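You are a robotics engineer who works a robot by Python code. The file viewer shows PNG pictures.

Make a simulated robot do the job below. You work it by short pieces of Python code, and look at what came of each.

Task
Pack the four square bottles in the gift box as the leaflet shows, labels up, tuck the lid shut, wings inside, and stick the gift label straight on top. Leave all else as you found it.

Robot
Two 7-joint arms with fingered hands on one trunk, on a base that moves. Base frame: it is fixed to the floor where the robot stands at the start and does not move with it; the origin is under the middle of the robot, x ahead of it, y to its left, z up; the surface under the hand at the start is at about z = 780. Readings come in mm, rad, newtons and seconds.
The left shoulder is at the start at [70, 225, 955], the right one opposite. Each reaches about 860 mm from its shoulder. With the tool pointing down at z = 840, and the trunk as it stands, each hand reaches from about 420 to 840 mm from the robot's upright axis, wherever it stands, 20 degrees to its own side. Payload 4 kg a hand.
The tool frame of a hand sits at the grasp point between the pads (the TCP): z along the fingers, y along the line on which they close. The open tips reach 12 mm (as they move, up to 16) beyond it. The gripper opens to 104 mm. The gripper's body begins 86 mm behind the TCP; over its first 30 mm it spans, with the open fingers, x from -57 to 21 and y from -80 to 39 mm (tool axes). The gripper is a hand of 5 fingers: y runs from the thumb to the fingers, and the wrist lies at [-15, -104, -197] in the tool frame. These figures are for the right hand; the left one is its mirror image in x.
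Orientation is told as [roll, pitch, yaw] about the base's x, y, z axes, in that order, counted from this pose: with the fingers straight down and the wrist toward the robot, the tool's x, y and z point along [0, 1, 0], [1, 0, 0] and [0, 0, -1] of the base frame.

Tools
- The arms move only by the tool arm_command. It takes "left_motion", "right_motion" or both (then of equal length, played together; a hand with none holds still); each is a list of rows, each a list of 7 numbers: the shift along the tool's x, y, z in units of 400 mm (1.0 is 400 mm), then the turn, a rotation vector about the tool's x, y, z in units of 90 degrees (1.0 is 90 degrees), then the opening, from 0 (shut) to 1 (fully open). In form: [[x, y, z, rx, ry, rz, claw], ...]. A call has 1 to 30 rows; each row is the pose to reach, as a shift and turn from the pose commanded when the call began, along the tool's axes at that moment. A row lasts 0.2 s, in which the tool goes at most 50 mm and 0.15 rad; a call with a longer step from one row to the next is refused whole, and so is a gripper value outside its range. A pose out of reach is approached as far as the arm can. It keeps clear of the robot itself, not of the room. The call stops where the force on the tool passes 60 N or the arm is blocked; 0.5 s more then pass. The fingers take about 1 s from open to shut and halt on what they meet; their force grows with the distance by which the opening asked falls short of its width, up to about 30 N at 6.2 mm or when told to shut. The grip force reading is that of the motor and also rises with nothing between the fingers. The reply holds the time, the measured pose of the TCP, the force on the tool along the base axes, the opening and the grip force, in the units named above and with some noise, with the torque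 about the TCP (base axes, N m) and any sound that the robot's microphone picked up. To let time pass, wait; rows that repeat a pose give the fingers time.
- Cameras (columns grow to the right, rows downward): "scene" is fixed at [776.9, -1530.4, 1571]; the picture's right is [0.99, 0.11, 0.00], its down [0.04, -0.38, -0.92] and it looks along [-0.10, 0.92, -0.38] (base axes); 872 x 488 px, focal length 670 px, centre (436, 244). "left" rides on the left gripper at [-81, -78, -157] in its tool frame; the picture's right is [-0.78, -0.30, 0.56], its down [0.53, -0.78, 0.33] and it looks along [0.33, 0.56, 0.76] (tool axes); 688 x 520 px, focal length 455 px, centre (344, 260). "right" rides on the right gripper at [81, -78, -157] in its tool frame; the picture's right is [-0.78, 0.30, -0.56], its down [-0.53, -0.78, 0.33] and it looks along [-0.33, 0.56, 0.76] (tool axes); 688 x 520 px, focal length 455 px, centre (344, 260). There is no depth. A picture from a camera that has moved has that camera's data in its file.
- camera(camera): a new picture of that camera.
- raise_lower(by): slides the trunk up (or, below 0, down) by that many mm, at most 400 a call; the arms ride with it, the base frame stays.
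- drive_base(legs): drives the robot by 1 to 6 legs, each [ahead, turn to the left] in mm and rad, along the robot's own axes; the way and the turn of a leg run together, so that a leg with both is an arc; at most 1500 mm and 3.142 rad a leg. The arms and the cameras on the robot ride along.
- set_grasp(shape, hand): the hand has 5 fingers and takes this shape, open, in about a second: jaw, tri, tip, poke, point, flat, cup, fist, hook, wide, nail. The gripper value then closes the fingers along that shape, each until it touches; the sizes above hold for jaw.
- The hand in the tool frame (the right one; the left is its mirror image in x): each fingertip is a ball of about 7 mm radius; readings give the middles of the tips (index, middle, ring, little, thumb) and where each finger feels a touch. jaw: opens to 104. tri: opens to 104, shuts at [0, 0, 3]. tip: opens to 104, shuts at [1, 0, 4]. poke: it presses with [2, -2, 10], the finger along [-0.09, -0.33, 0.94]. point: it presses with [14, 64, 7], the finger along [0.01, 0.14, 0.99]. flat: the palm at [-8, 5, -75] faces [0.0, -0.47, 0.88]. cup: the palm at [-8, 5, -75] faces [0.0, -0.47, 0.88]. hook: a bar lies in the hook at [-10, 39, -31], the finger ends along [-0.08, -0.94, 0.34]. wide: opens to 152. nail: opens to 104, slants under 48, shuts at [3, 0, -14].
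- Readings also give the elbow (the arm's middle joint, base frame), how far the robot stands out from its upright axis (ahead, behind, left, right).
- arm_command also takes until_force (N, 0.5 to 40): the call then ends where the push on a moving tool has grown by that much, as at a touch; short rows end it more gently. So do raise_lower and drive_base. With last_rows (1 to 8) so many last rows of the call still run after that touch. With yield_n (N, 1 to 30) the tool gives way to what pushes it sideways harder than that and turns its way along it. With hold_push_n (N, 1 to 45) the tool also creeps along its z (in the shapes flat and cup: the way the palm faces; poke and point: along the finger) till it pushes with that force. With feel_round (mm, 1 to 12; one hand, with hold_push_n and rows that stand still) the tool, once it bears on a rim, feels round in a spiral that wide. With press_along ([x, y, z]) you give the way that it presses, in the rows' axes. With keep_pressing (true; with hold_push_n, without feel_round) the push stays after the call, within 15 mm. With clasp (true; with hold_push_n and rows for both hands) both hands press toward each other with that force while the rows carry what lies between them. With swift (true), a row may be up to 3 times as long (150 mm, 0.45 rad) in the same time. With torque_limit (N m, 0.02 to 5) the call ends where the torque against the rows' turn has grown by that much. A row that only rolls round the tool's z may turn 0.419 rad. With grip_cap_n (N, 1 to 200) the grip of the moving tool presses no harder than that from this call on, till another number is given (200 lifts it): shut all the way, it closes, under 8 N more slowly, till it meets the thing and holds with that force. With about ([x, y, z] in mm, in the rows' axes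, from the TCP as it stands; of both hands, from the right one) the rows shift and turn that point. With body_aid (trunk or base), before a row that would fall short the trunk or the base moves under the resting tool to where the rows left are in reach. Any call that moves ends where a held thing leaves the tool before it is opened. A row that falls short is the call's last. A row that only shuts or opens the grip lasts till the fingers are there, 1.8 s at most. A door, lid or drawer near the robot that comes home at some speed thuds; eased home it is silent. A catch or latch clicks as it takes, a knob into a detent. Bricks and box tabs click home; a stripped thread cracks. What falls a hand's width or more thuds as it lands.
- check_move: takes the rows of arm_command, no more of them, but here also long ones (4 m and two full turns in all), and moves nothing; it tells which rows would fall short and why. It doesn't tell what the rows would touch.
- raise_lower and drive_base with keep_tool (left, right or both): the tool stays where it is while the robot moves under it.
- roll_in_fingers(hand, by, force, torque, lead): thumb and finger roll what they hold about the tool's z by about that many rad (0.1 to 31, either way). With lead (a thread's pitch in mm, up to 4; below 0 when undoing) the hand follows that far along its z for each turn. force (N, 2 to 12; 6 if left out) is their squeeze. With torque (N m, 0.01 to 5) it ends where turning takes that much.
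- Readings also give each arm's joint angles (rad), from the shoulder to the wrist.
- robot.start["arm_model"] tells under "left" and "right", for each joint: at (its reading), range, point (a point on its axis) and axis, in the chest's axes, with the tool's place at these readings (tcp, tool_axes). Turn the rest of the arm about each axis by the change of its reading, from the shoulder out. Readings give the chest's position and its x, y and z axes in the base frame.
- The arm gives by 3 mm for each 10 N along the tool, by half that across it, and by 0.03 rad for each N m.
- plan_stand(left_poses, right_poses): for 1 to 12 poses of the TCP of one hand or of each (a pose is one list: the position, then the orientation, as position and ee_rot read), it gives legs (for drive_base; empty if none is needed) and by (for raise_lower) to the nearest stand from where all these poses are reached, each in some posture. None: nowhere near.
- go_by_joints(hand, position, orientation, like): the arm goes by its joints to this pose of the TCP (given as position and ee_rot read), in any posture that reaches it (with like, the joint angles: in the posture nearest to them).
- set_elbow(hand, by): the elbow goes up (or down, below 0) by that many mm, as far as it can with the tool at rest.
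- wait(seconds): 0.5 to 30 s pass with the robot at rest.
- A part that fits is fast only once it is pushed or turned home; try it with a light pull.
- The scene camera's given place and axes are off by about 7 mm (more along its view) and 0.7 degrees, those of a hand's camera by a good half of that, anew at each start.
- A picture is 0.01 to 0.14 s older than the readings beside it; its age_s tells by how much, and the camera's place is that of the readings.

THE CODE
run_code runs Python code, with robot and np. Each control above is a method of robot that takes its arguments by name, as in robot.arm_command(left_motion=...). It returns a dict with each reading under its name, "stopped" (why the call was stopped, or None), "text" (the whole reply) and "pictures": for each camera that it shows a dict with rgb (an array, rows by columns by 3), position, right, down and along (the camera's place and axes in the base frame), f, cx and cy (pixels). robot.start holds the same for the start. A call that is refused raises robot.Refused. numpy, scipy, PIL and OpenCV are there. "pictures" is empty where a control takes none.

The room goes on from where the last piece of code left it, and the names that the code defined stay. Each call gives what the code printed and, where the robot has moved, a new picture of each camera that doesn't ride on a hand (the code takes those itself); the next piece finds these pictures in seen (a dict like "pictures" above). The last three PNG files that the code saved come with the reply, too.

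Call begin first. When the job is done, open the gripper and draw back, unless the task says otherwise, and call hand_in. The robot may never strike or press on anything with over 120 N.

Request:
begin()

```text
The code runs in /workdir/runs/start0.
time: 0.0
left_position: [414.8, 315.6, 1051.7]
left_ee_rot: [-0.001, 0.0, 0.001]
left_wrist_force: [-0.1, -0.5, -0.7]
left_wrist_torque: [0.01, 0.0, 0.0]
left_finger_gap: 103.5
left_gripper_force: 0.1
left_shape: jaw
left_fingertips: [[-5.6, 58.0, 3.0], [10.7, 59.1, 4.5], [27.9, 60.1, 0.1], [42.3, 57.2, -19.4], [-0.5, -59.1, 1.7]]
left_joint angles: [1.878, 1.112, -0.85, 1.946, 1.58, -2.011, 0.782]
left_elbow: [218.7, 515.2, 1014.3]
right_position: [433.5, -77.4, 1069.6]
right_ee_rot: [-0.002, 0.0, 0.001]
right_wrist_force: [0.3, -0.1, -0.5]
right_wrist_torque: [0.01, 0.01, 0.01]
right_finger_gap: 103.6
right_gripper_force: 0.0
right_shape: jaw
right_fingertips: [[5.9, 58.0, 2.2], [-10.7, 57.9, 4.1], [-28.1, 59.2, 0.2], [-43.4, 57.5, -19.6], [-0.3, -58.6, 1.6]]
right_joint angles: [2.058, 0.466, -1.079, 1.812, 1.525, -2.011, 1.3]
right_elbow: [333.9, -358.2, 1103.7]
trunk travel left (down, up): [-450.0, 490.0]
robot x, y, heading: [1.3, 0.9, 0.0]
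stands out: [510.0, 270.0, 592.0, 431.0]
chest position: [-0.3, 0.6, 954.9]
chest axes: [[1.0, 0.0, -0.0001], [0.0, 1.0, -0.0001], [0.0001, 0.0001, 1.0]]
at 0 s; pictures: scene
```

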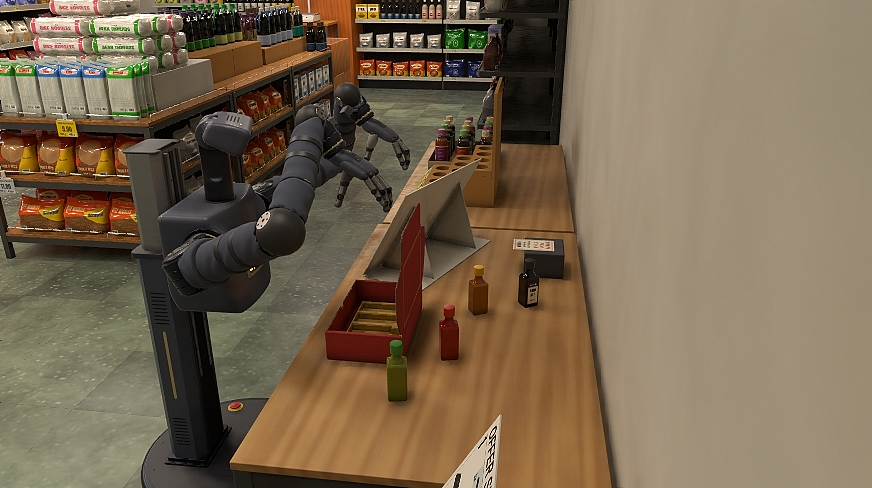

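```python
from PIL import Image
import cv2, json
print(robot.start.keys())
print(robot.start['arm_model'])
def save(p,name,scale=1):
    im=Image.fromarray(np.asarray(p['rgb']).astype(np.uint8))
    if scale!=1: im=im.resize((int(im.width*scale),int(im.height*scale)),Image.LANCZOS)
    im.save(name)
def cam(c,name=None,scale=1.5):
    r=robot.camera(camera=c)
    p=r['pictures'][c]
    save(p,name or c+'.png',scale)
    return p
pl=cam('left');pr=cam('right');ps=cam('scene',scale=2)
for p in (pl,pr,ps): print({k:v for k,v in p.items() if k!='rgb'})
```

```text
dict_keys(['stopped', 'text', 'time', 'left_position', 'left_ee_rot', 'left_wrist_force', 'left_wrist_torque', 'left_finger_gap', 'left_gripper_force', 'left_shape', 'left_fingertips', 'left_joint angles', 'left_elbow', 'right_position', 'right_ee_rot', 'right_wrist_force', 'right_wrist_torque', 'right_finger_gap', 'right_gripper_force', 'right_shape', 'right_fingertips', 'right_joint angles', 'right_elbow', 'trunk travel left (down, up)', 'robot x, y, heading', 'stands out', 'chest position', 'chest axes', 'pictures', 'arm_model'])
{'left': {'at': [1.8771, 1.11143, -0.8491, 1.94569, 1.5804, -2.0101, 0.78208], 'range': [[-1.15192, 2.96706], [-0.40143, 2.56563], [-2.56563, 2.56563], [0.03491, 2.51327], [-2.86234, 2.86234], [-2.00713, 2.00713], [-3.00197, 3.00197]], 'point': [[69.9, 154.9, 0.1], [69.9, 224.9, 0.1], [111.7, 313.6, 13.4], [218.2, 514.0, 60.9], [254.8, 465.0, 141.5], [308.9, 330.5, 294.6], [342.0, 330.5, 250.7]], 'axis': [[0.0, -1.0, -0.0001], [-0.3017, -0.0001, 0.9534], [-0.4227, -0.8963, -0.1339], [0.7911, -0.2928, -0.5371], [-0.2567, 0.638, -0.726], [-0.5628, -0.7093, -0.4244], [-0.6019, -0.0001, 0.7985]], 'slides': [False, False, False, False, False, False, False], 'tcp': [413.4, 315.5, 97.3], 'tool_axes':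 [[0.0, 1.0, 0.0001], [1.0, 0.0, 0.0002], [0.0002, 0.0001, -1.0]]}, 'right': {'at': [2.05757, 0.46618, -1.07949, 1.81165, 1.52524, -2.0101, 1.3001], 'range': [[-1.15192, 2.96706], [-0.40143, 2.56563], [-2.56563, 2.56563], [0.03491, 2.51327], [-2.86234, 2.86234], [-2.00713, 2.00713], [-3.00197, 3.00197]], 'point': [[69.9, -155.1, 0.1], [69.9, -225.1, 0.1], [148.0, -269.6, 41.4], [333.0, -357.7, 150.0], [342.7, -276.1, 209.1], [329.5, -92.3, 311.5], [362.6, -92.3, 267.5]], 'axis': [[0.0, -1.0, -0.0001], [0.4678, 0.0001, -0.8838], [0.7895, -0.4495, 0.4179], [-0.5999, -0.4216, 0.68], [-0.0626, 0.8721, 0.4854], [0.7695, -0.2675, 0.5799], [0.6019, 0.0001, -0.7986]], 'slides': [False, False, False, False, False, False, False], 'tcp': [434.0, -77.3, 114.2], 'tool_axes': [[0.0, 1.0, 0.0001], [1.0, 0.0, 0.0001], [0.0001, 0.0001, -1.0]]}}
{'position': array([ 334.2,  234.3, 1208.3]), 'right': array([-0.2966, -0.775 , -0.558 ]), 'down': array([-0.7767,  0.5358, -0.3313]), 'along': array([ 0.5557,  0.3351, -0.7608]), 'f': 455.0, 'cx': 344.0, 'cy': 260.0, 'age_s': 0.046}
{'position': array([ 356.4,    3. , 1227.3]), 'right': array([ 0.2959, -0.776 ,  0.557 ]), 'down': array([-0.7764, -0.5351, -0.3329]), 'along': array([ 0.5564, -0.334 , -0.7608]), 'f': 455.0, 'cx': 344.0, 'cy': 260.0, 'age_s': 0.036}
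{'position': array([  776.9, -1530.4,  1571. ]), 'right': array([0.9942, 0.1073, 0.    ]), 'down': array([ 0.0409, -0.3794, -0.9243]), 'along': array([-0.0992,  0.919 , -0.3816]), 'f': 670.4, 'cx': 436.0, 'cy': 244.0, 'age_s': 0.056}
at 0 s; pictures: left.png, right.png, scene.png
```

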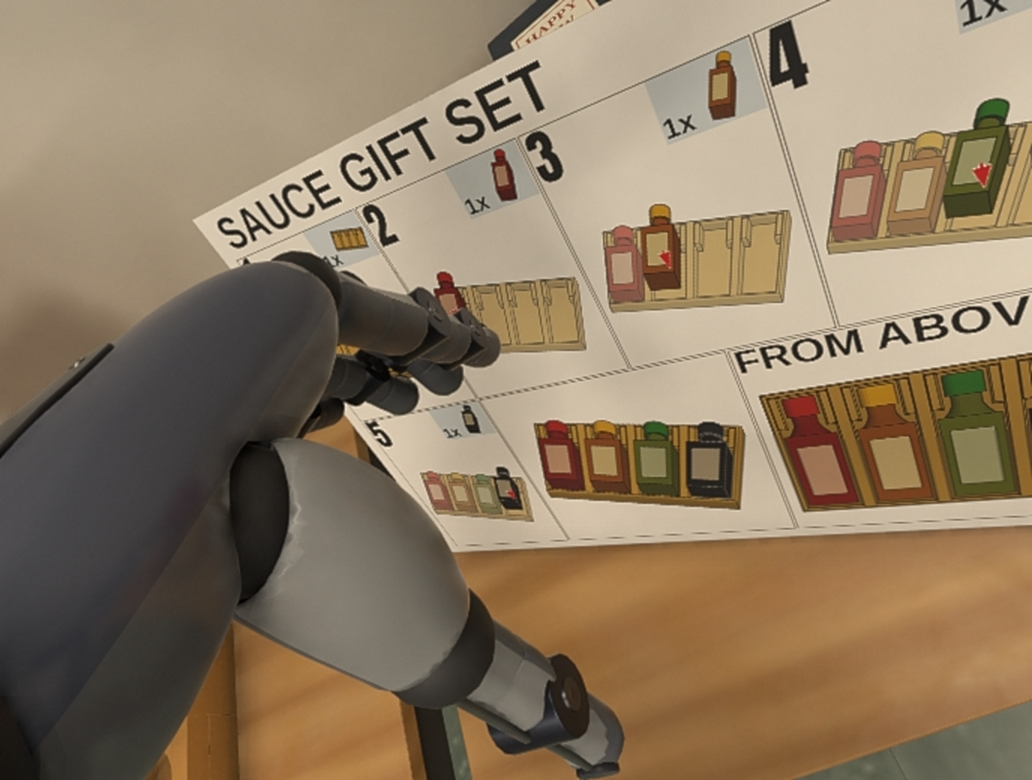

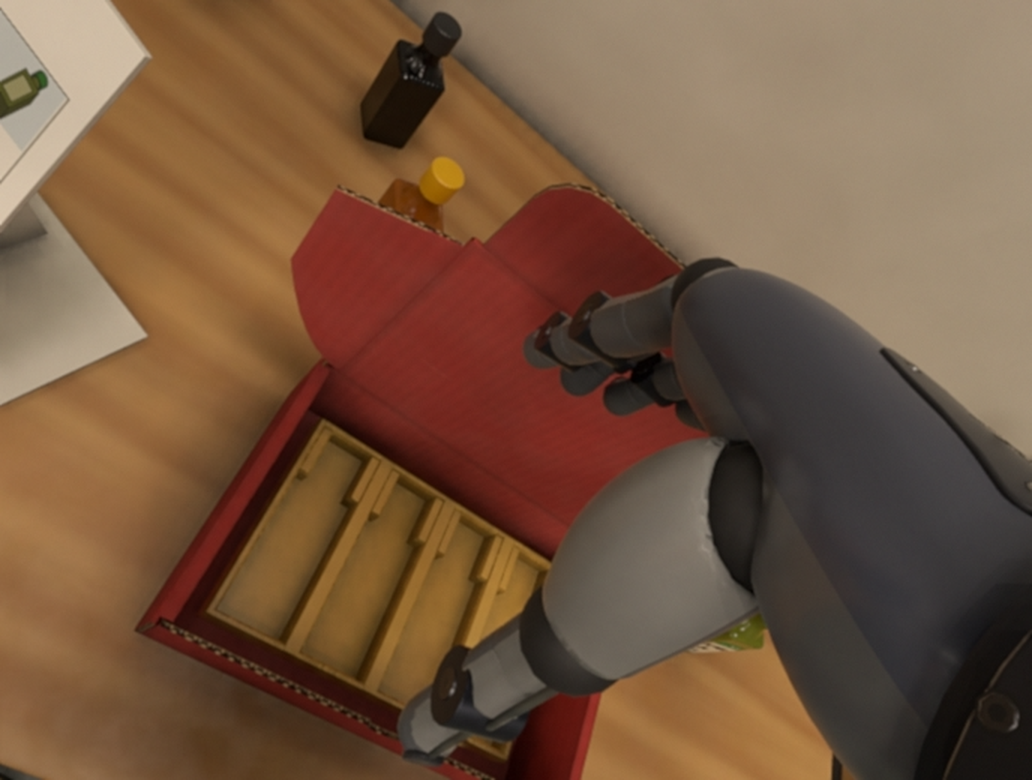

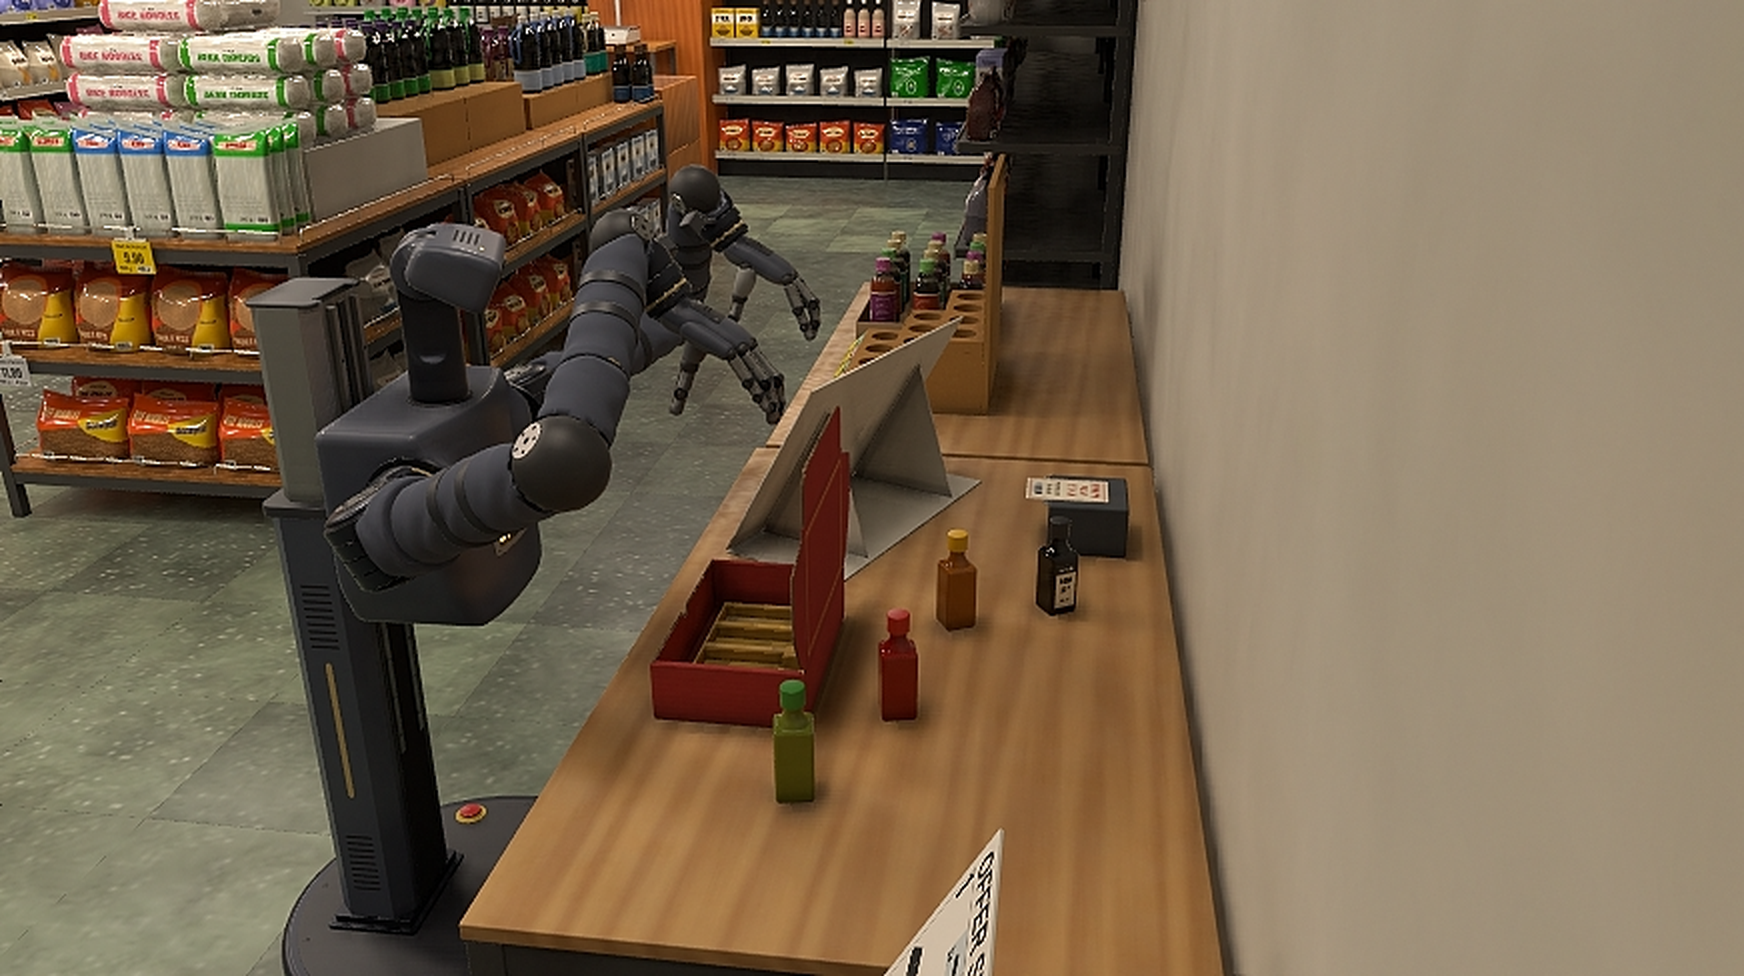

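```python
from scipy.spatial.transform import Rotation as Rot, Slerp
np.set_printoptions(precision=3,suppress=True,linewidth=150)
R0=np.array([[0,1,0],[1,0,0],[0,0,-1.]]).T
def e2R(e): return Rot.from_euler('xyz',e).as_matrix()@R0
def R2e(R): return Rot.from_matrix(R@R0.T).as_euler('xyz')
def ray(p,u,v):
    d=np.array(p['along'])+np.array(p['right'])*(u-p['cx'])/p['f']+np.array(p['down'])*(v-p['cy'])/p['f']
    return np.array(p['position'],float),d/np.linalg.norm(d)
def onz(p,u,v,z,s=1):
    o,d=ray(p,u/s,v/s); return o+d*(z-o[2])/d[2]
def proj(p,X,s=1):
    d=np.array(X,float)-p['position']; z=d@p['along']
    return np.array([p['cx']+p['f']*(d@p['right'])/z,p['cy']+p['f']*(d@p['down'])/z])*s
def tri(*obs):
    A=np.zeros((3,3));b=np.zeros(3);rs=[]
    for p,u,v,s in obs:
        o,d=ray(p,u/s,v/s);M=np.eye(3)-np.outer(d,d);A+=M;b+=M@o;rs.append((o,M))
    X=np.linalg.solve(A,b)
    return X,[round(float(np.linalg.norm(M@(X-o))),1) for o,M in rs]
def crop(p,name,box,scale):
    im=Image.fromarray(np.asarray(p['rgb']).astype(np.uint8)).crop(box)
    im.resize((int(im.width*scale),int(im.height*scale)),Image.BICUBIC).save(name)
for n,(u,v) in dict(green=(795,802),red=(899,720),amber=(957,630),black=(1057,614),boxFR=(654,717),boxBR=(800,724),tabFR=(463,930),tabBR=(1220,975),tabFL=(755,447),tabBL=(1150,465),disp=(1126,557),easel1=(728,552),easel2=(981,481),easel3=(845,579)).items():
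    print(n,onz(ps,u,v,780,2))
print('black cap',tri((ps,1060,520,2),(pr,445,25,1.5)))
print('amber cap',tri((ps,958,534,2),(pr,446,173,1.5)))
print('box FL top',tri((ps,711,561,2),(pr,138,631,1.5)))
crop(ps,'c1.png',(300,180,600,420),4)
```

```text
green [ 582.851 -440.588  780.   ]
red [ 671.582 -280.779  780.   ]
amber [724.373 -69.417 780.   ]
black [847.515 -13.861 780.   ]
boxFR [ 404.671 -303.492  780.   ]
boxBR [ 565.611 -300.268  780.   ]
tabFR [ 328.567 -653.074  780.   ]
tabBR [ 968.438 -638.254  780.   ]
tabFL [357.809 531.942 780.   ]
tabBL [1006.655  519.322  780.   ]
disp [945.075 164.896 780.   ]
easel1 [397.818 122.071 780.   ]
easel2 [737.872 421.419 780.   ]
easel3 [569.605  55.917 780.   ]
black cap (array([845.839,  20.165, 894.186]), [0.2, 0.2])
amber cap (array([720.395, -36.205, 893.493]), [1.2, 1.2])
box FL top (array([402.168, -25.903, 835.678]), [6.9, 6.9])
at 0 s; pictures: c1.png
```

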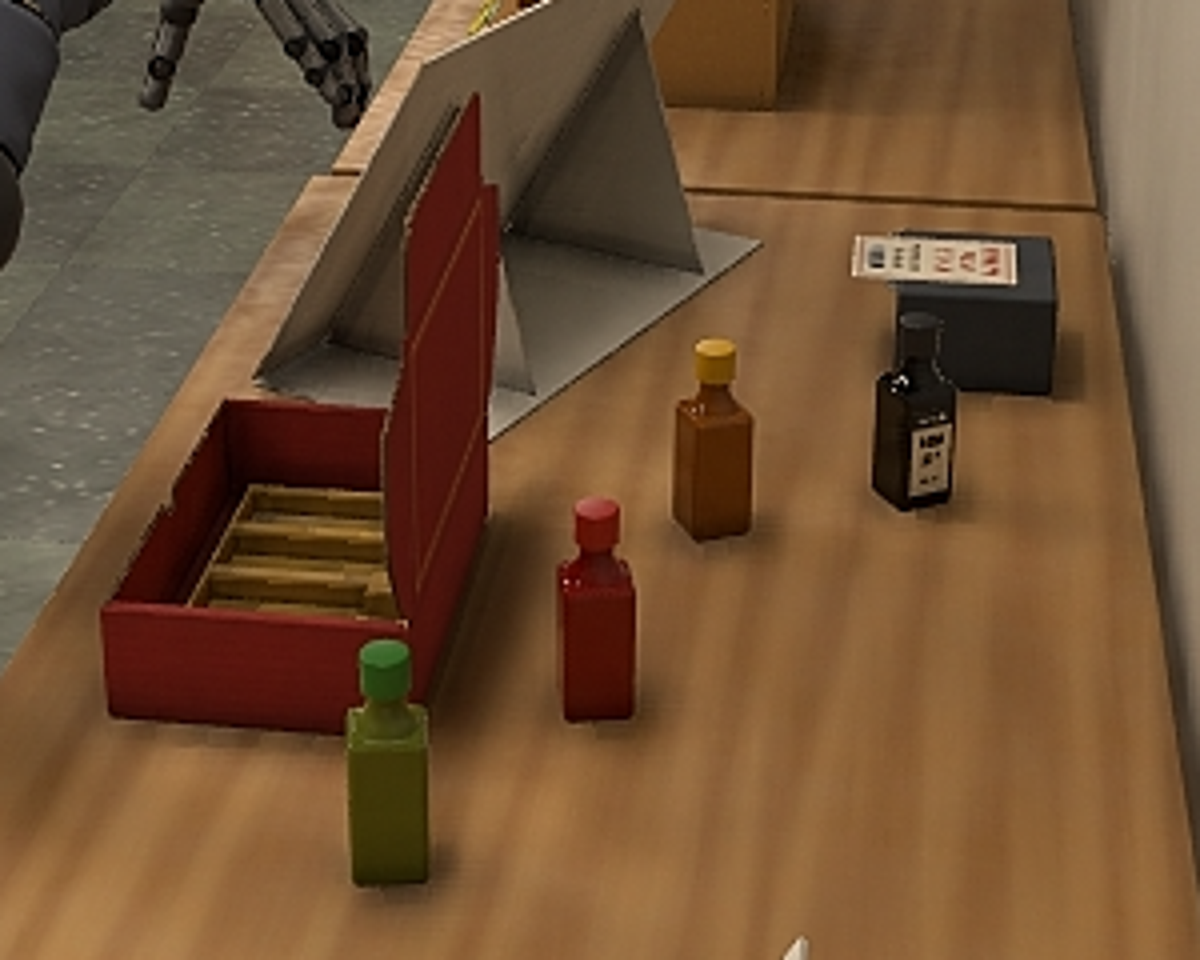

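```python
S={'r':robot.start}
def upd(r):
    S['r']=r
    return r
def pose(h):
    r=S['r']; return np.array(r[h+'_position'],float),e2R(r[h+'_ee_rot'])
G={'left':1.0,'right':1.0}
def st(h=None):
    r=S['r']
    for k in ([h] if h else ['left','right']):
        print(k,'t=%.1f'%r['time'],'p',np.array(r[k+'_position']),'e',np.array(r[k+'_ee_rot']),'F',np.array(r[k+'_wrist_force']),'T',np.array(r[k+'_wrist_torque']),'gap',r[k+'_finger_gap'],'gf',r[k+'_gripper_force'],'| stop:',r['stopped'])
def row(p0,Rr,p,R,g):
    return list(Rr.T@(np.array(p)-p0)/400)+list(Rot.from_matrix(Rr.T@R).as_rotvec()/(np.pi/2))+[float(g)]
def interp(p0,Ra,p1,Rb,step=40,rstep=0.12,nmin=1):
    ang=np.linalg.norm(Rot.from_matrix(Ra.T@Rb).as_rotvec())
    n=int(max(nmin,np.ceil(np.linalg.norm(np.array(p1)-p0)/step),np.ceil(ang/rstep)))
    rv=Rot.from_matrix(Ra.T@Rb).as_rotvec()
    return [(p0+(np.array(p1)-p0)*i/n,Ra@Rot.from_rotvec(rv*i/n).as_matrix()) for i in range(1,n+1)]
def path(h,wps,step=40,rstep=0.12):
    p,R=pose(h);out=[]
    for q,Q in wps:
        q=p if q is None else np.array(q,float);Q=R if Q is None else Q
        out+=interp(p,R,q,Q,step,rstep);p,R=q,Q
    return out
def run(h,ps_,g=None,**kw):
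    if g is not None: G[h]=g
    for i in range(0,len(ps_),30):
        p0,Rr=pose(h)
        r=upd(robot.arm_command(**{h+'_motion':[row(p0,Rr,p,R,G[h]) for p,R in ps_[i:i+30]]},**kw))
        if r['stopped']: break
    return r
def mv(h,p=None,R=None,g=None,step=40,rstep=0.12,quiet=False,**kw):
    r=run(h,path(h,[(p,R)],step,rstep),g,**kw)
    if not quiet: st(h)
    return r
def chk(h,wps,step=100,rstep=0.4):
    p0,Rr=pose(h); ps_=path(h,wps,step,rstep)
    r=robot.check_move(**{h+'_motion':[row(p0,Rr,p,R,G[h]) for p,R in ps_]})
    return r['text'] if isinstance(r,dict) else r
def cam(c,name=None,scale=1.5):
    r=robot.camera(camera=c)
    p=r['pictures'][c]
    if name!='-': save(p,name or c+'.png',scale)
    return p
print(chk('left',[([330,370,1130],e2R([0,-0.3,0]))]))
r=mv('left',[340,370,1130],e2R([0,-0.3,0]))
print(r['text'])
pl2=cam('left')
```

```text
every row is in reach
left fingertips at the last pose, as now bent (base frame): [[385.0, 364.0, 1145.0], [386.0, 381.0, 1144.0], [386.0, 398.0, 1148.0], [378.0, 413.0, 1166.0], [273.0, 370.0, 1111.0]]
left t=1.3 p [ 337.7  370.5 1130. ] e [ 0.001 -0.3   -0.001] F [0.2 0.  0.1] T [-0.02  0.    0.02] gap 103.5 gf 0.0 | stop: None
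time: 1.3
left_position: [337.7, 370.5, 1130.0]
left_ee_rot: [0.001, -0.3, -0.001]
left_wrist_force: [0.2, 0.0, 0.1]
left_wrist_torque: [-0.02, 0.0, 0.02]
left_finger_gap: 103.5
left_gripper_force: 0.0
left_shape: jaw
left_fingertips: [[-5.6, 58.0, 3.0], [10.7, 59.1, 4.5], [27.9, 60.1, 0.1], [42.3, 57.2, -19.4], [-0.5, -59.1, 1.7]]
left_joint angles: [2.182, 1.325, -0.84, 1.984, 1.663, -1.974, 0.649]
left_elbow: [138.8, 541.2, 1023.5]
right_position: [433.6, -77.2, 1069.5]
right_ee_rot: [-0.002, 0.0, 0.001]
right_wrist_force: [-0.2, 0.4, 0.1]
right_wrist_torque: [0.02, 0.01, -0.04]
right_finger_gap: 103.6
right_gripper_force: 0.0
right_shape: jaw
right_fingertips: [[5.9, 58.0, 2.2], [-10.7, 57.9, 4.1], [-28.1, 59.2, 0.2], [-43.4, 57.5, -19.6], [-0.3, -58.6, 1.6]]
right_joint angles: [2.054, 0.468, -1.08, 1.815, 1.524, -2.009, 1.302]
right_elbow: [333.2, -358.4, 1105.1]
left joints allow a turn about the tool's z of: [1.571, -0.524]
trunk travel left (down, up): [-450.0, 490.0]
robot x, y, heading: [1.3, 0.9, 0.0]
stands out: [511.0, 270.0, 615.0, 431.0]
chest position: [-0.8, -0.3, 955.8]
chest axes: [[1.0, 0.0, -0.0001], [0.0, 1.0, -0.0002], [0.0001, 0.0002, 1.0]]
at 1 s; pictures: scene, left.png
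```

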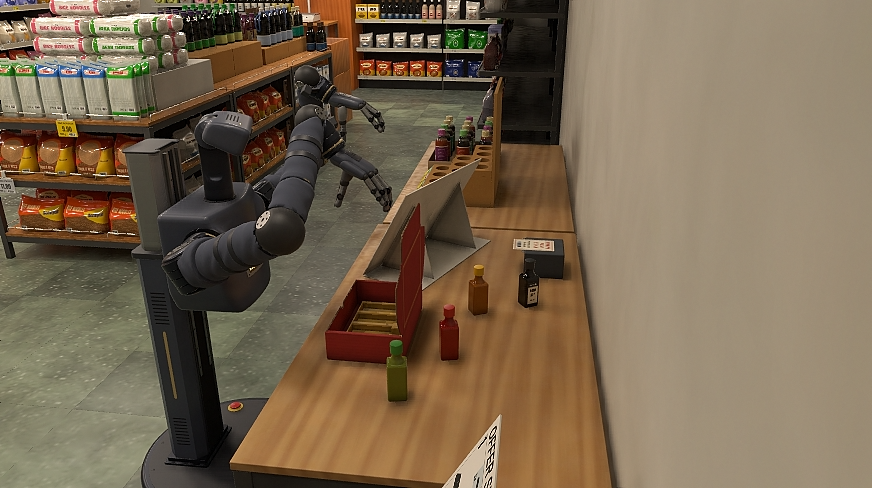

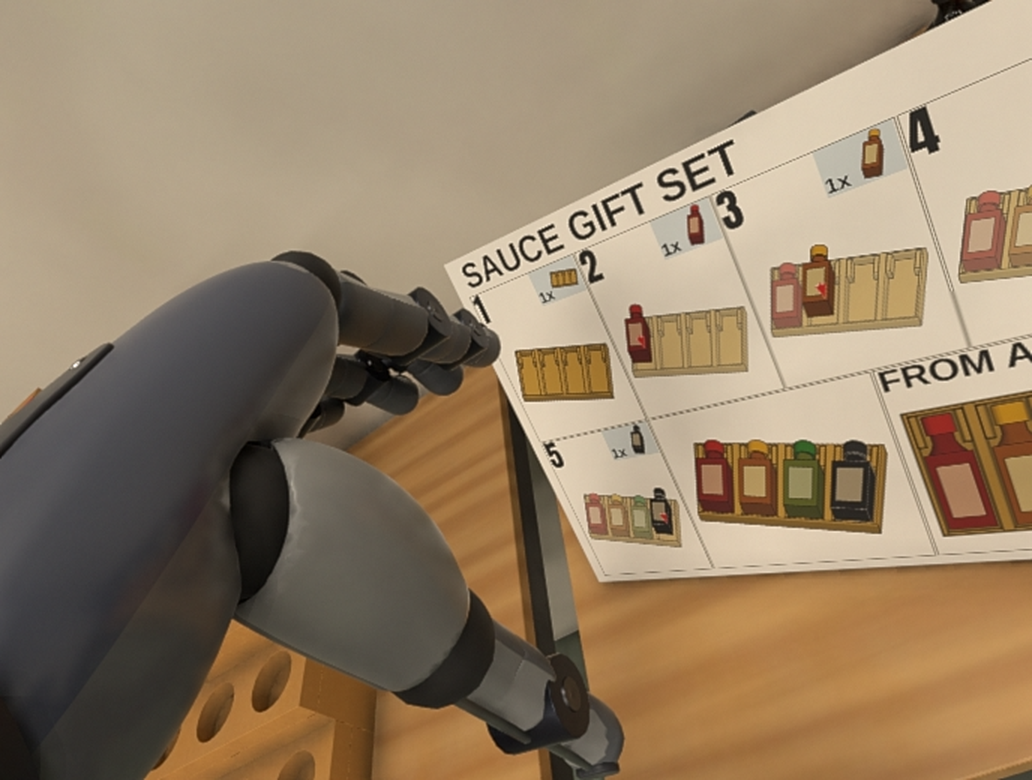

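```python
print(chk('left',[([370,300,1130],e2R([0,-0.25,-0.6]))]))
r=mv('left',[370,300,1130],e2R([0,-0.25,-0.6]))
pl3=cam('left')
```

```text
every row is in reach
left fingertips at the last pose, as now bent (base frame): [[415.0, 262.0, 1142.0], [425.0, 276.0, 1141.0], [435.0, 290.0, 1145.0], [437.0, 306.0, 1163.0], [324.0, 332.0, 1114.0]]
left t=3.0 p [ 370.8  298.9 1129.2] e [ 0.    -0.253 -0.6  ] F [-0.4  0.   0.1] T [-0.02  0.02 -0.01] gap 103.5 gf 0.0 | stop: None
at 3 s; pictures: scene, left.png
```

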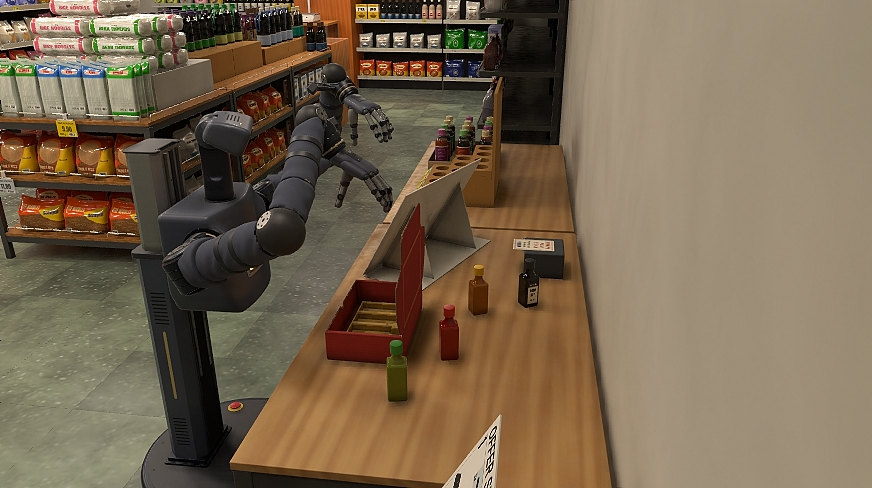

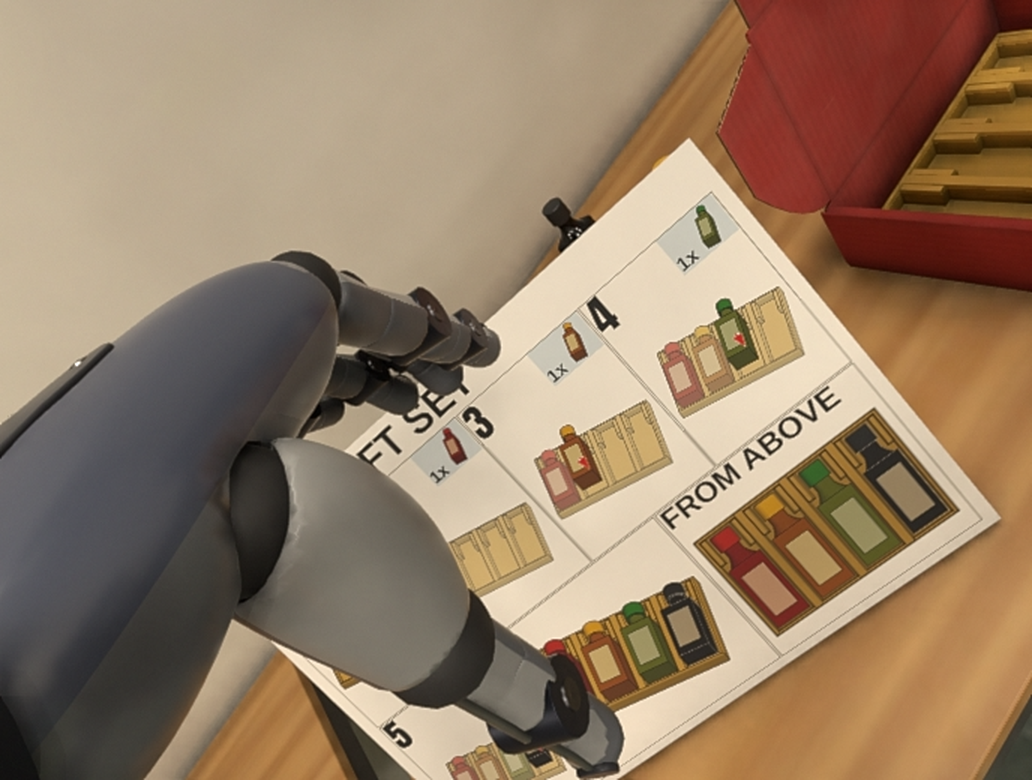

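```python
print(chk('right',[([400,-240,1100],e2R([0,0,0]))]))
r=mv('right',[400,-240,1100],e2R([0,0,0]))
pr2=cam('right','r2.png')
r=mv('right',[430,-440,1100],e2R([0,0,0.15]))
pr3=cam('right','r3.png')
print(S['r']['right_joint angles'],S['r']['right_elbow'])
```

```text
every row is in reach
right fingertips at the last pose, as now bent (base frame): [[458.0, -234.0, 1096.0], [459.0, -251.0, 1095.0], [459.0, -268.0, 1099.0], [457.0, -283.0, 1118.0], [341.0, -240.0, 1097.0]]
right t=4.4 p [ 399.1 -240.9 1101.3] e [0.    0.    0.002] F [-0.1 -0.3  0.2] T [ 0.   -0.02 -0.01] gap 103.6 gf 0.1 | stop: None
right t=6.1 p [ 430.9 -440.1 1098.4] e [ 0.002 -0.004  0.144] F [0.1 0.1 0.4] T [-0.02  0.02  0.  ] gap 103.6 gf 0.1 | stop: None
[2.34, 1.243, -1.374, 1.511, 1.682, -1.864, 0.188] [156.6, -528.9, 1044.6]
at 6 s; pictures: scene, r2.png, r3.png
```

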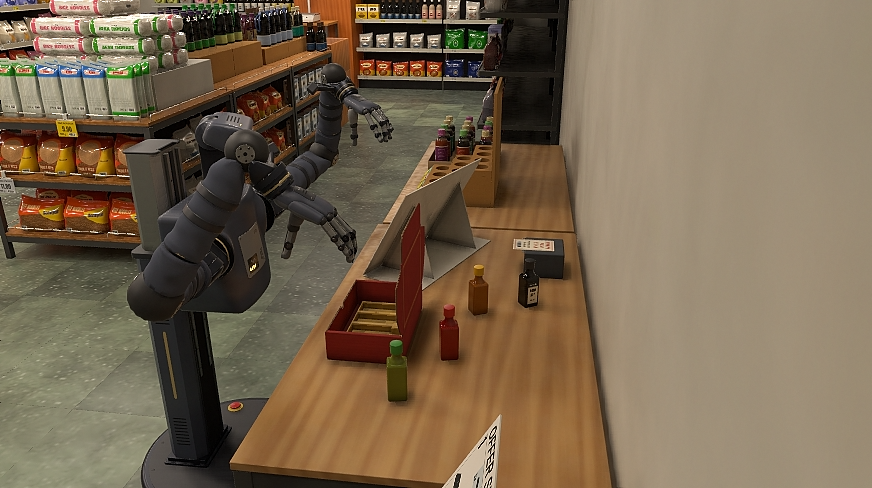

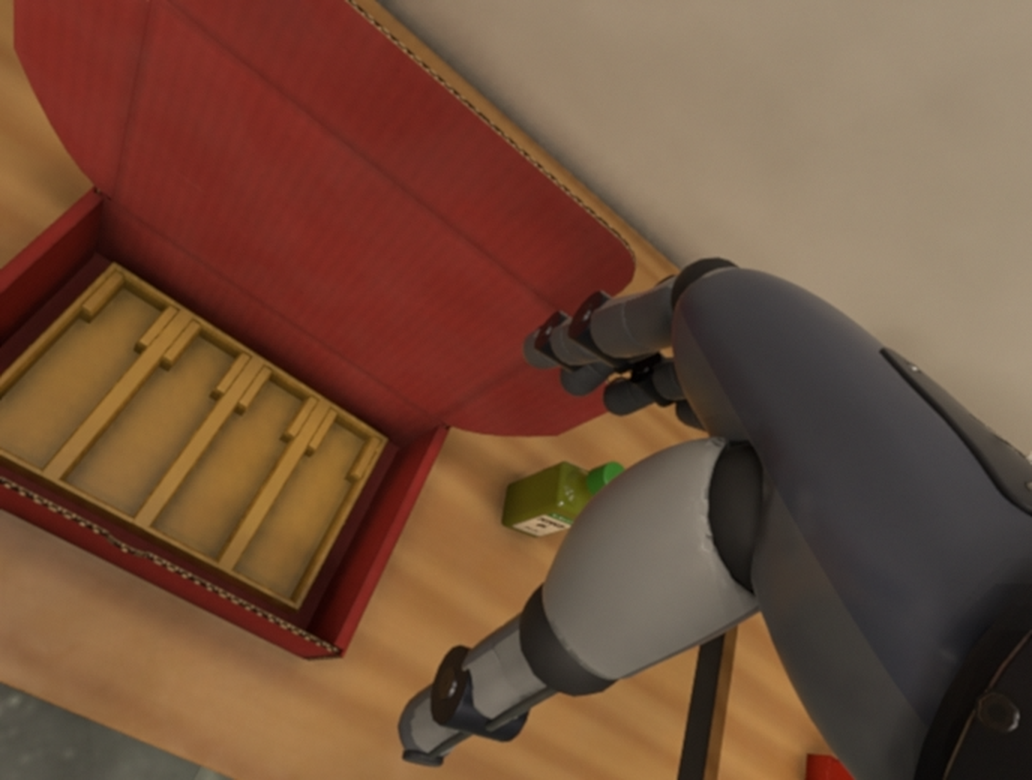

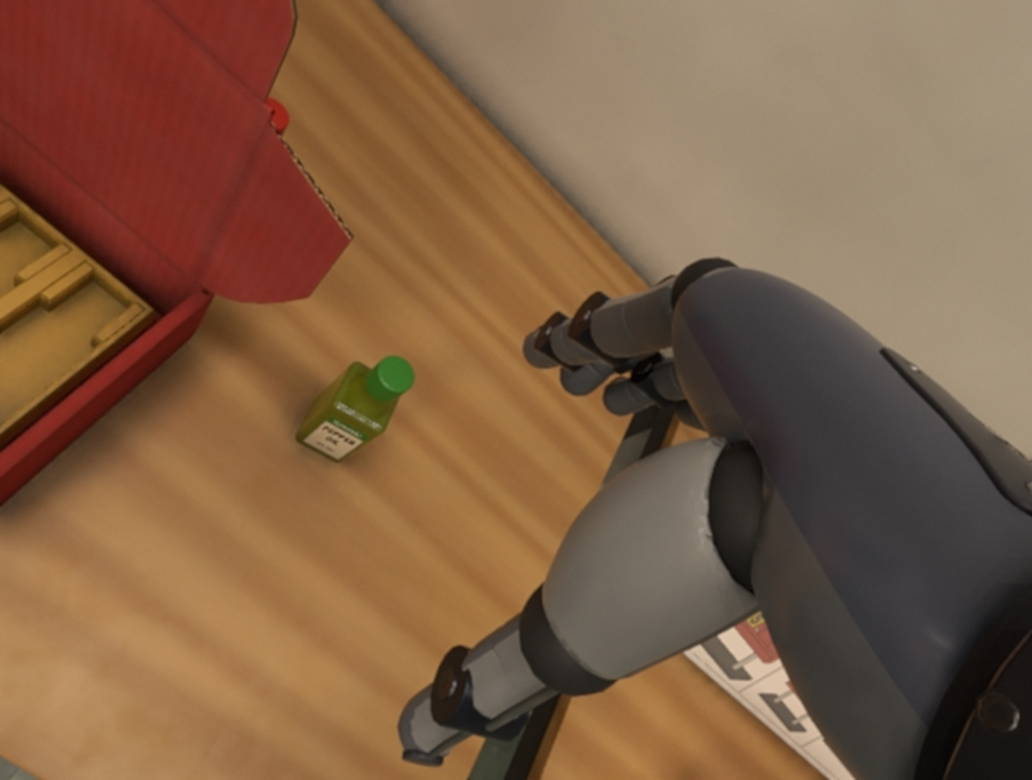

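```python
s=1.5
print('hingeL',tri((pr,329,366,s),(pr2,100,195,s),(pl3,824,210,s)))
print('hingeR',tri((pr2,446,428,s),(pr3,210,293,s)))
print('trayBL',tri((pr,325,421,s),(pr2,115,264,s)))
print('lidTL',tri((pr,474,240,s),(pl3,748,35,s)))
print('green cap',tri((pr3,395,374,s),(ps,792,686,2)))
print('red cap',tri((pr3,272,114,s),(ps,899,614,2)))
print('black cap',tri((ps,1060,520,2),(pr,445,25,1.5),(pl3,553,205,s)))
for n,(p,u,v) in dict(FL=(pr,138,631),FR=(pr2,342,655),HL=(pr,329,366),HL2=(pr2,100,195),HR=(pr2,446,428),HR2=(pr3,210,293)).items(): print(n,onz(p,u,v,845,s))
crop(pr2,'c1.png',(0,110,320,460),3)
crop(pr,'c2.png',(70,100,420,520),2.5)
```

```text
hingeL (array([566.803, -39.606, 848.416]), [0.8, 0.5, 1.0])
hingeR (array([ 564.566, -300.241,  841.817]), [0.8, 0.8])
trayBL (array([554.764, -60.846, 805.942]), [0.1, 0.1])
lidTL (array([ 563.733,  -46.738, 1014.737]), [1.0, 1.0])
green cap (array([ 576.327, -416.105,  895.208]), [2.6, 2.6])
red cap (array([ 667.46 , -253.057,  894.176]), [1.2, 1.2])
black cap (array([843.314,  15.194, 896.589]), [2.4, 4.9, 5.1])
FL [394.525 -27.01  845.   ]
FR [ 394.85  -296.609  845.   ]
HL [569.501 -40.485 845.   ]
HL2 [569.156 -38.075 845.   ]
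HR [ 561.756 -299.085  845.   ]
HR2 [ 563.809 -300.673  845.   ]
at 6 s; pictures: c1.png, c2.png
```

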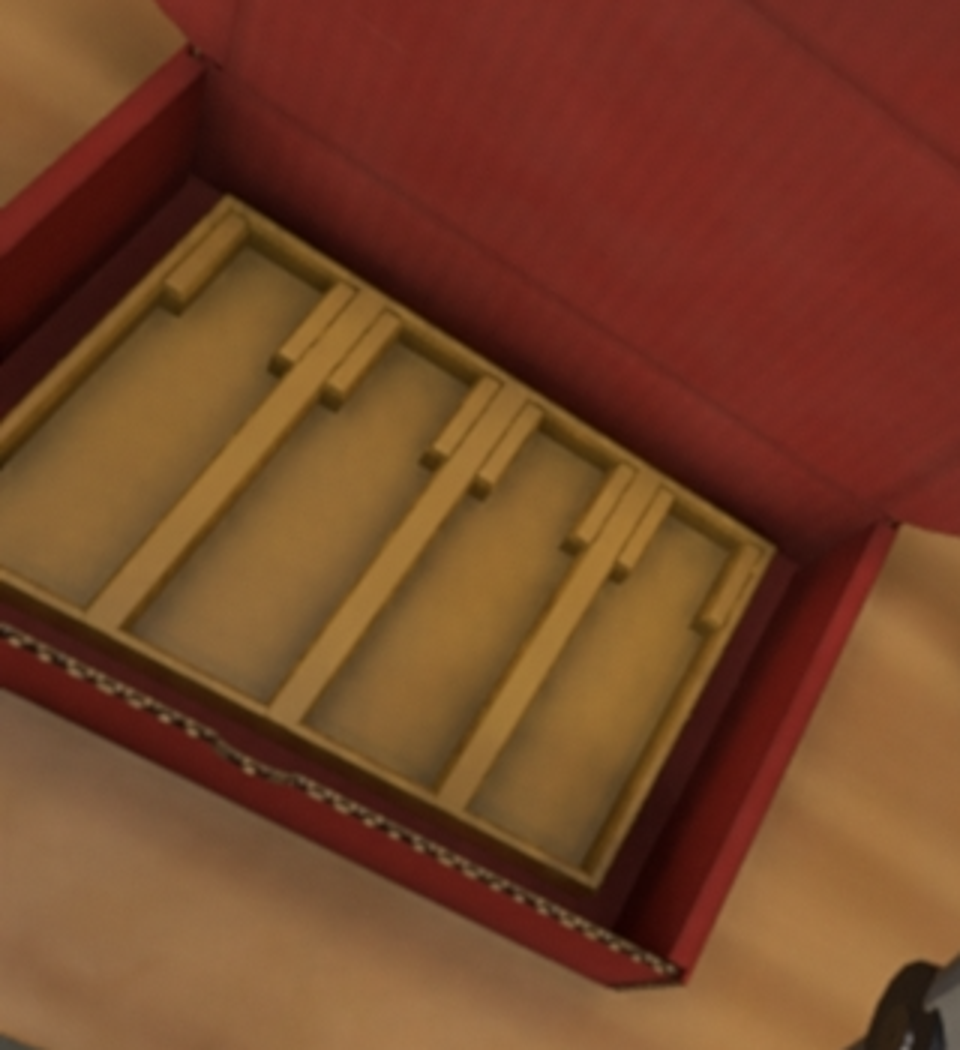

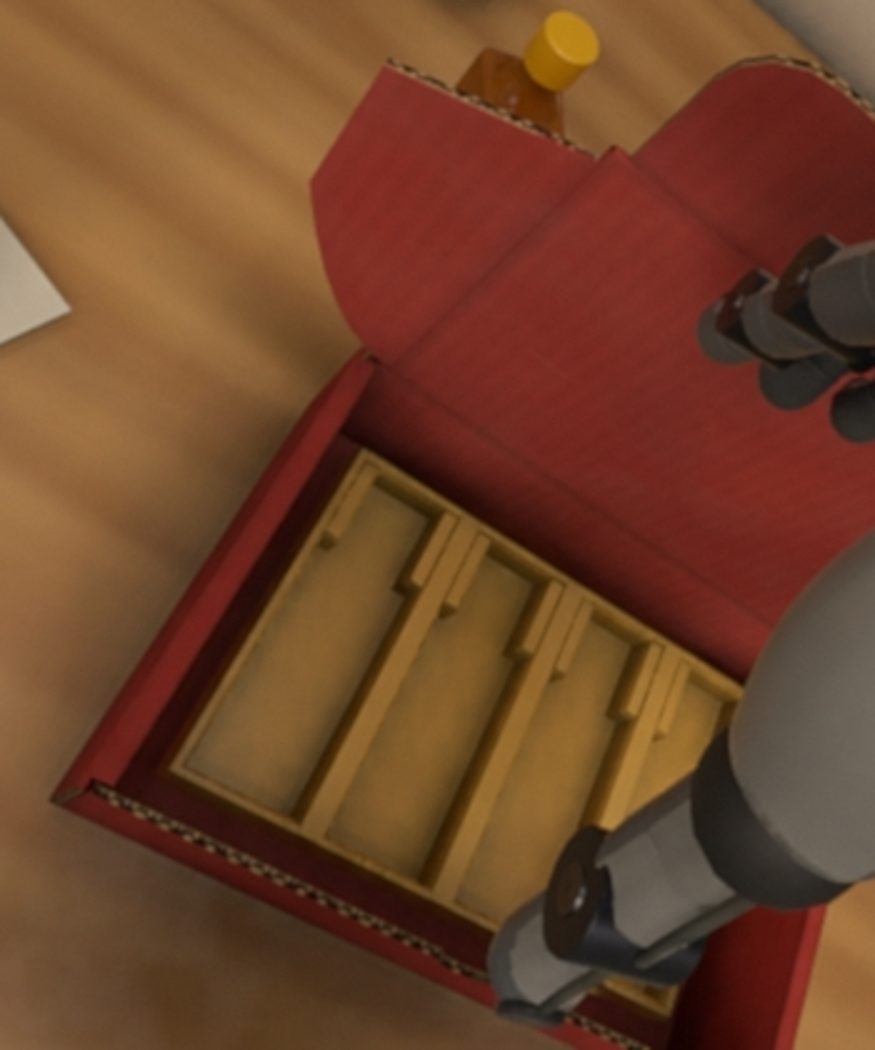

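```python
AM=robot.start['arm_model']
def fk(h,q=None):
    r=S['r']; m=AM[h]
    q=np.array(r[h+'_joint angles'] if q is None else q)
    Rc=np.array(r['chest axes']).T; pc=np.array(r['chest position'])
    T=np.eye(4);pts=[]
    for i in range(7):
        a=np.array(m['axis'][i]);p=np.array(m['point'][i])
        pts.append(pc+Rc@(T[:3,:3]@p+T[:3,3]))
        Ri=Rot.from_rotvec(a/np.linalg.norm(a)*(q[i]-m['at'][i])).as_matrix()
        Ti=np.eye(4);Ti[:3,:3]=Ri;Ti[:3,3]=p-Ri@p
        T=T@Ti
    tcp=pc+Rc@(T[:3,:3]@np.array(m['tcp'])+T[:3,3])
    return np.array(pts),tcp,Rc@T[:3,:3]@np.array(m['tool_axes']).T
print(fk('right'))
r=upd(robot.raise_lower(by=200)); st()
print(chk('right',[([620,-400,1200],e2R([0,0.15,1.2]))]))
r=mv('right',[620,-400,1200],e2R([0,0.15,1.2]))
print(r['right_joint angles'],r['right_elbow'],r['chest position'])
pr4=cam('right','r4.png')
print(chk('left',[([650,200,1250],e2R([0,0.1,-0.7]))]))
r=mv('left',[650,200,1250],e2R([0,0.1,-0.7]))
print(r['left_joint angles'],r['left_elbow'],r['chest position'])
pl4=cam('left','l4.png')
```

```text
(array([[  70.1  , -154.5  ,  955.071],
       [  70.098, -224.5  ,  955.105],
       [  92.978, -318.158,  977.248],
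       [ 157.045, -530.553, 1044.805],
       [ 215.02 , -524.058, 1127.523],
       [ 329.653, -469.521, 1295.831],
       [ 362.508, -464.676, 1251.914]]), array([ 431.319, -439.428, 1098.776]), array([[-0.144,  0.99 ,  0.002],
       [ 0.99 ,  0.144,  0.001],
       [ 0.001,  0.002, -1.   ]]))
left t=9.2 p [ 371.2  299.  1328.1] e [-0.001 -0.254 -0.597] F [0.5 0.1 0.6] T [0.   0.03 0.  ] gap 103.5 gf 0.2 | stop: None
right t=9.2 p [ 430.8 -440.1 1296.8] e [ 0.002 -0.004  0.142] F [ 0.7 -0.3  0.1] T [-0.03 -0.02 -0.04] gap 103.6 gf 0.1 | stop: None
right hand would fall short: row 3 (row 3: the arm is stretched; short by 4.0 mm and 0.017 rad; the last pose is in reach with the trunk moved by 50.0 mm; with body_aid the robot looks for a place from which the rows are in reach)
right fingertips at the last pose, as now bent (base frame): [[633.0, -344.0, 1189.0], [650.0, -349.0, 1188.0], [666.0, -354.0, 1192.0], [680.0, -359.0, 1211.0], [598.0, -454.0, 1208.0]]
right t=12.3 p [ 616.6 -399.9 1202.2] e [-0.003  0.148  1.179] F [0.4 1.  0. ] T [-0.01  0.   -0.02] gap 103.7 gf 0.1 | stop: None
[2.012, 0.475, -1.438, 0.157, 1.827, -1.936, -1.318] [341.5, -357.9, 1287.4] [1.1, -0.6, 1153.8]
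every row is in reach
left fingertips at the last pose, as now bent (base frame): [[689.0, 158.0, 1240.0], [701.0, 170.0, 1239.0], [713.0, 182.0, 1243.0], [722.0, 194.0, 1262.0], [604.0, 237.0, 1253.0]]
left t=14.4 p [ 648.9  199.6 1250.3] e [-0.004  0.109 -0.704] F [0.4 0.  0.5] T [ 0.02 -0.04  0.02] gap 103.5 gf 0.0 | stop: None
[1.958, 0.422, -1.196, 0.78, 1.609, -1.679, -0.253] [352.6, 344.4, 1278.3] [1.7, -1.4, 1155.3]
at 14 s; pictures: scene, r4.png, l4.png
```

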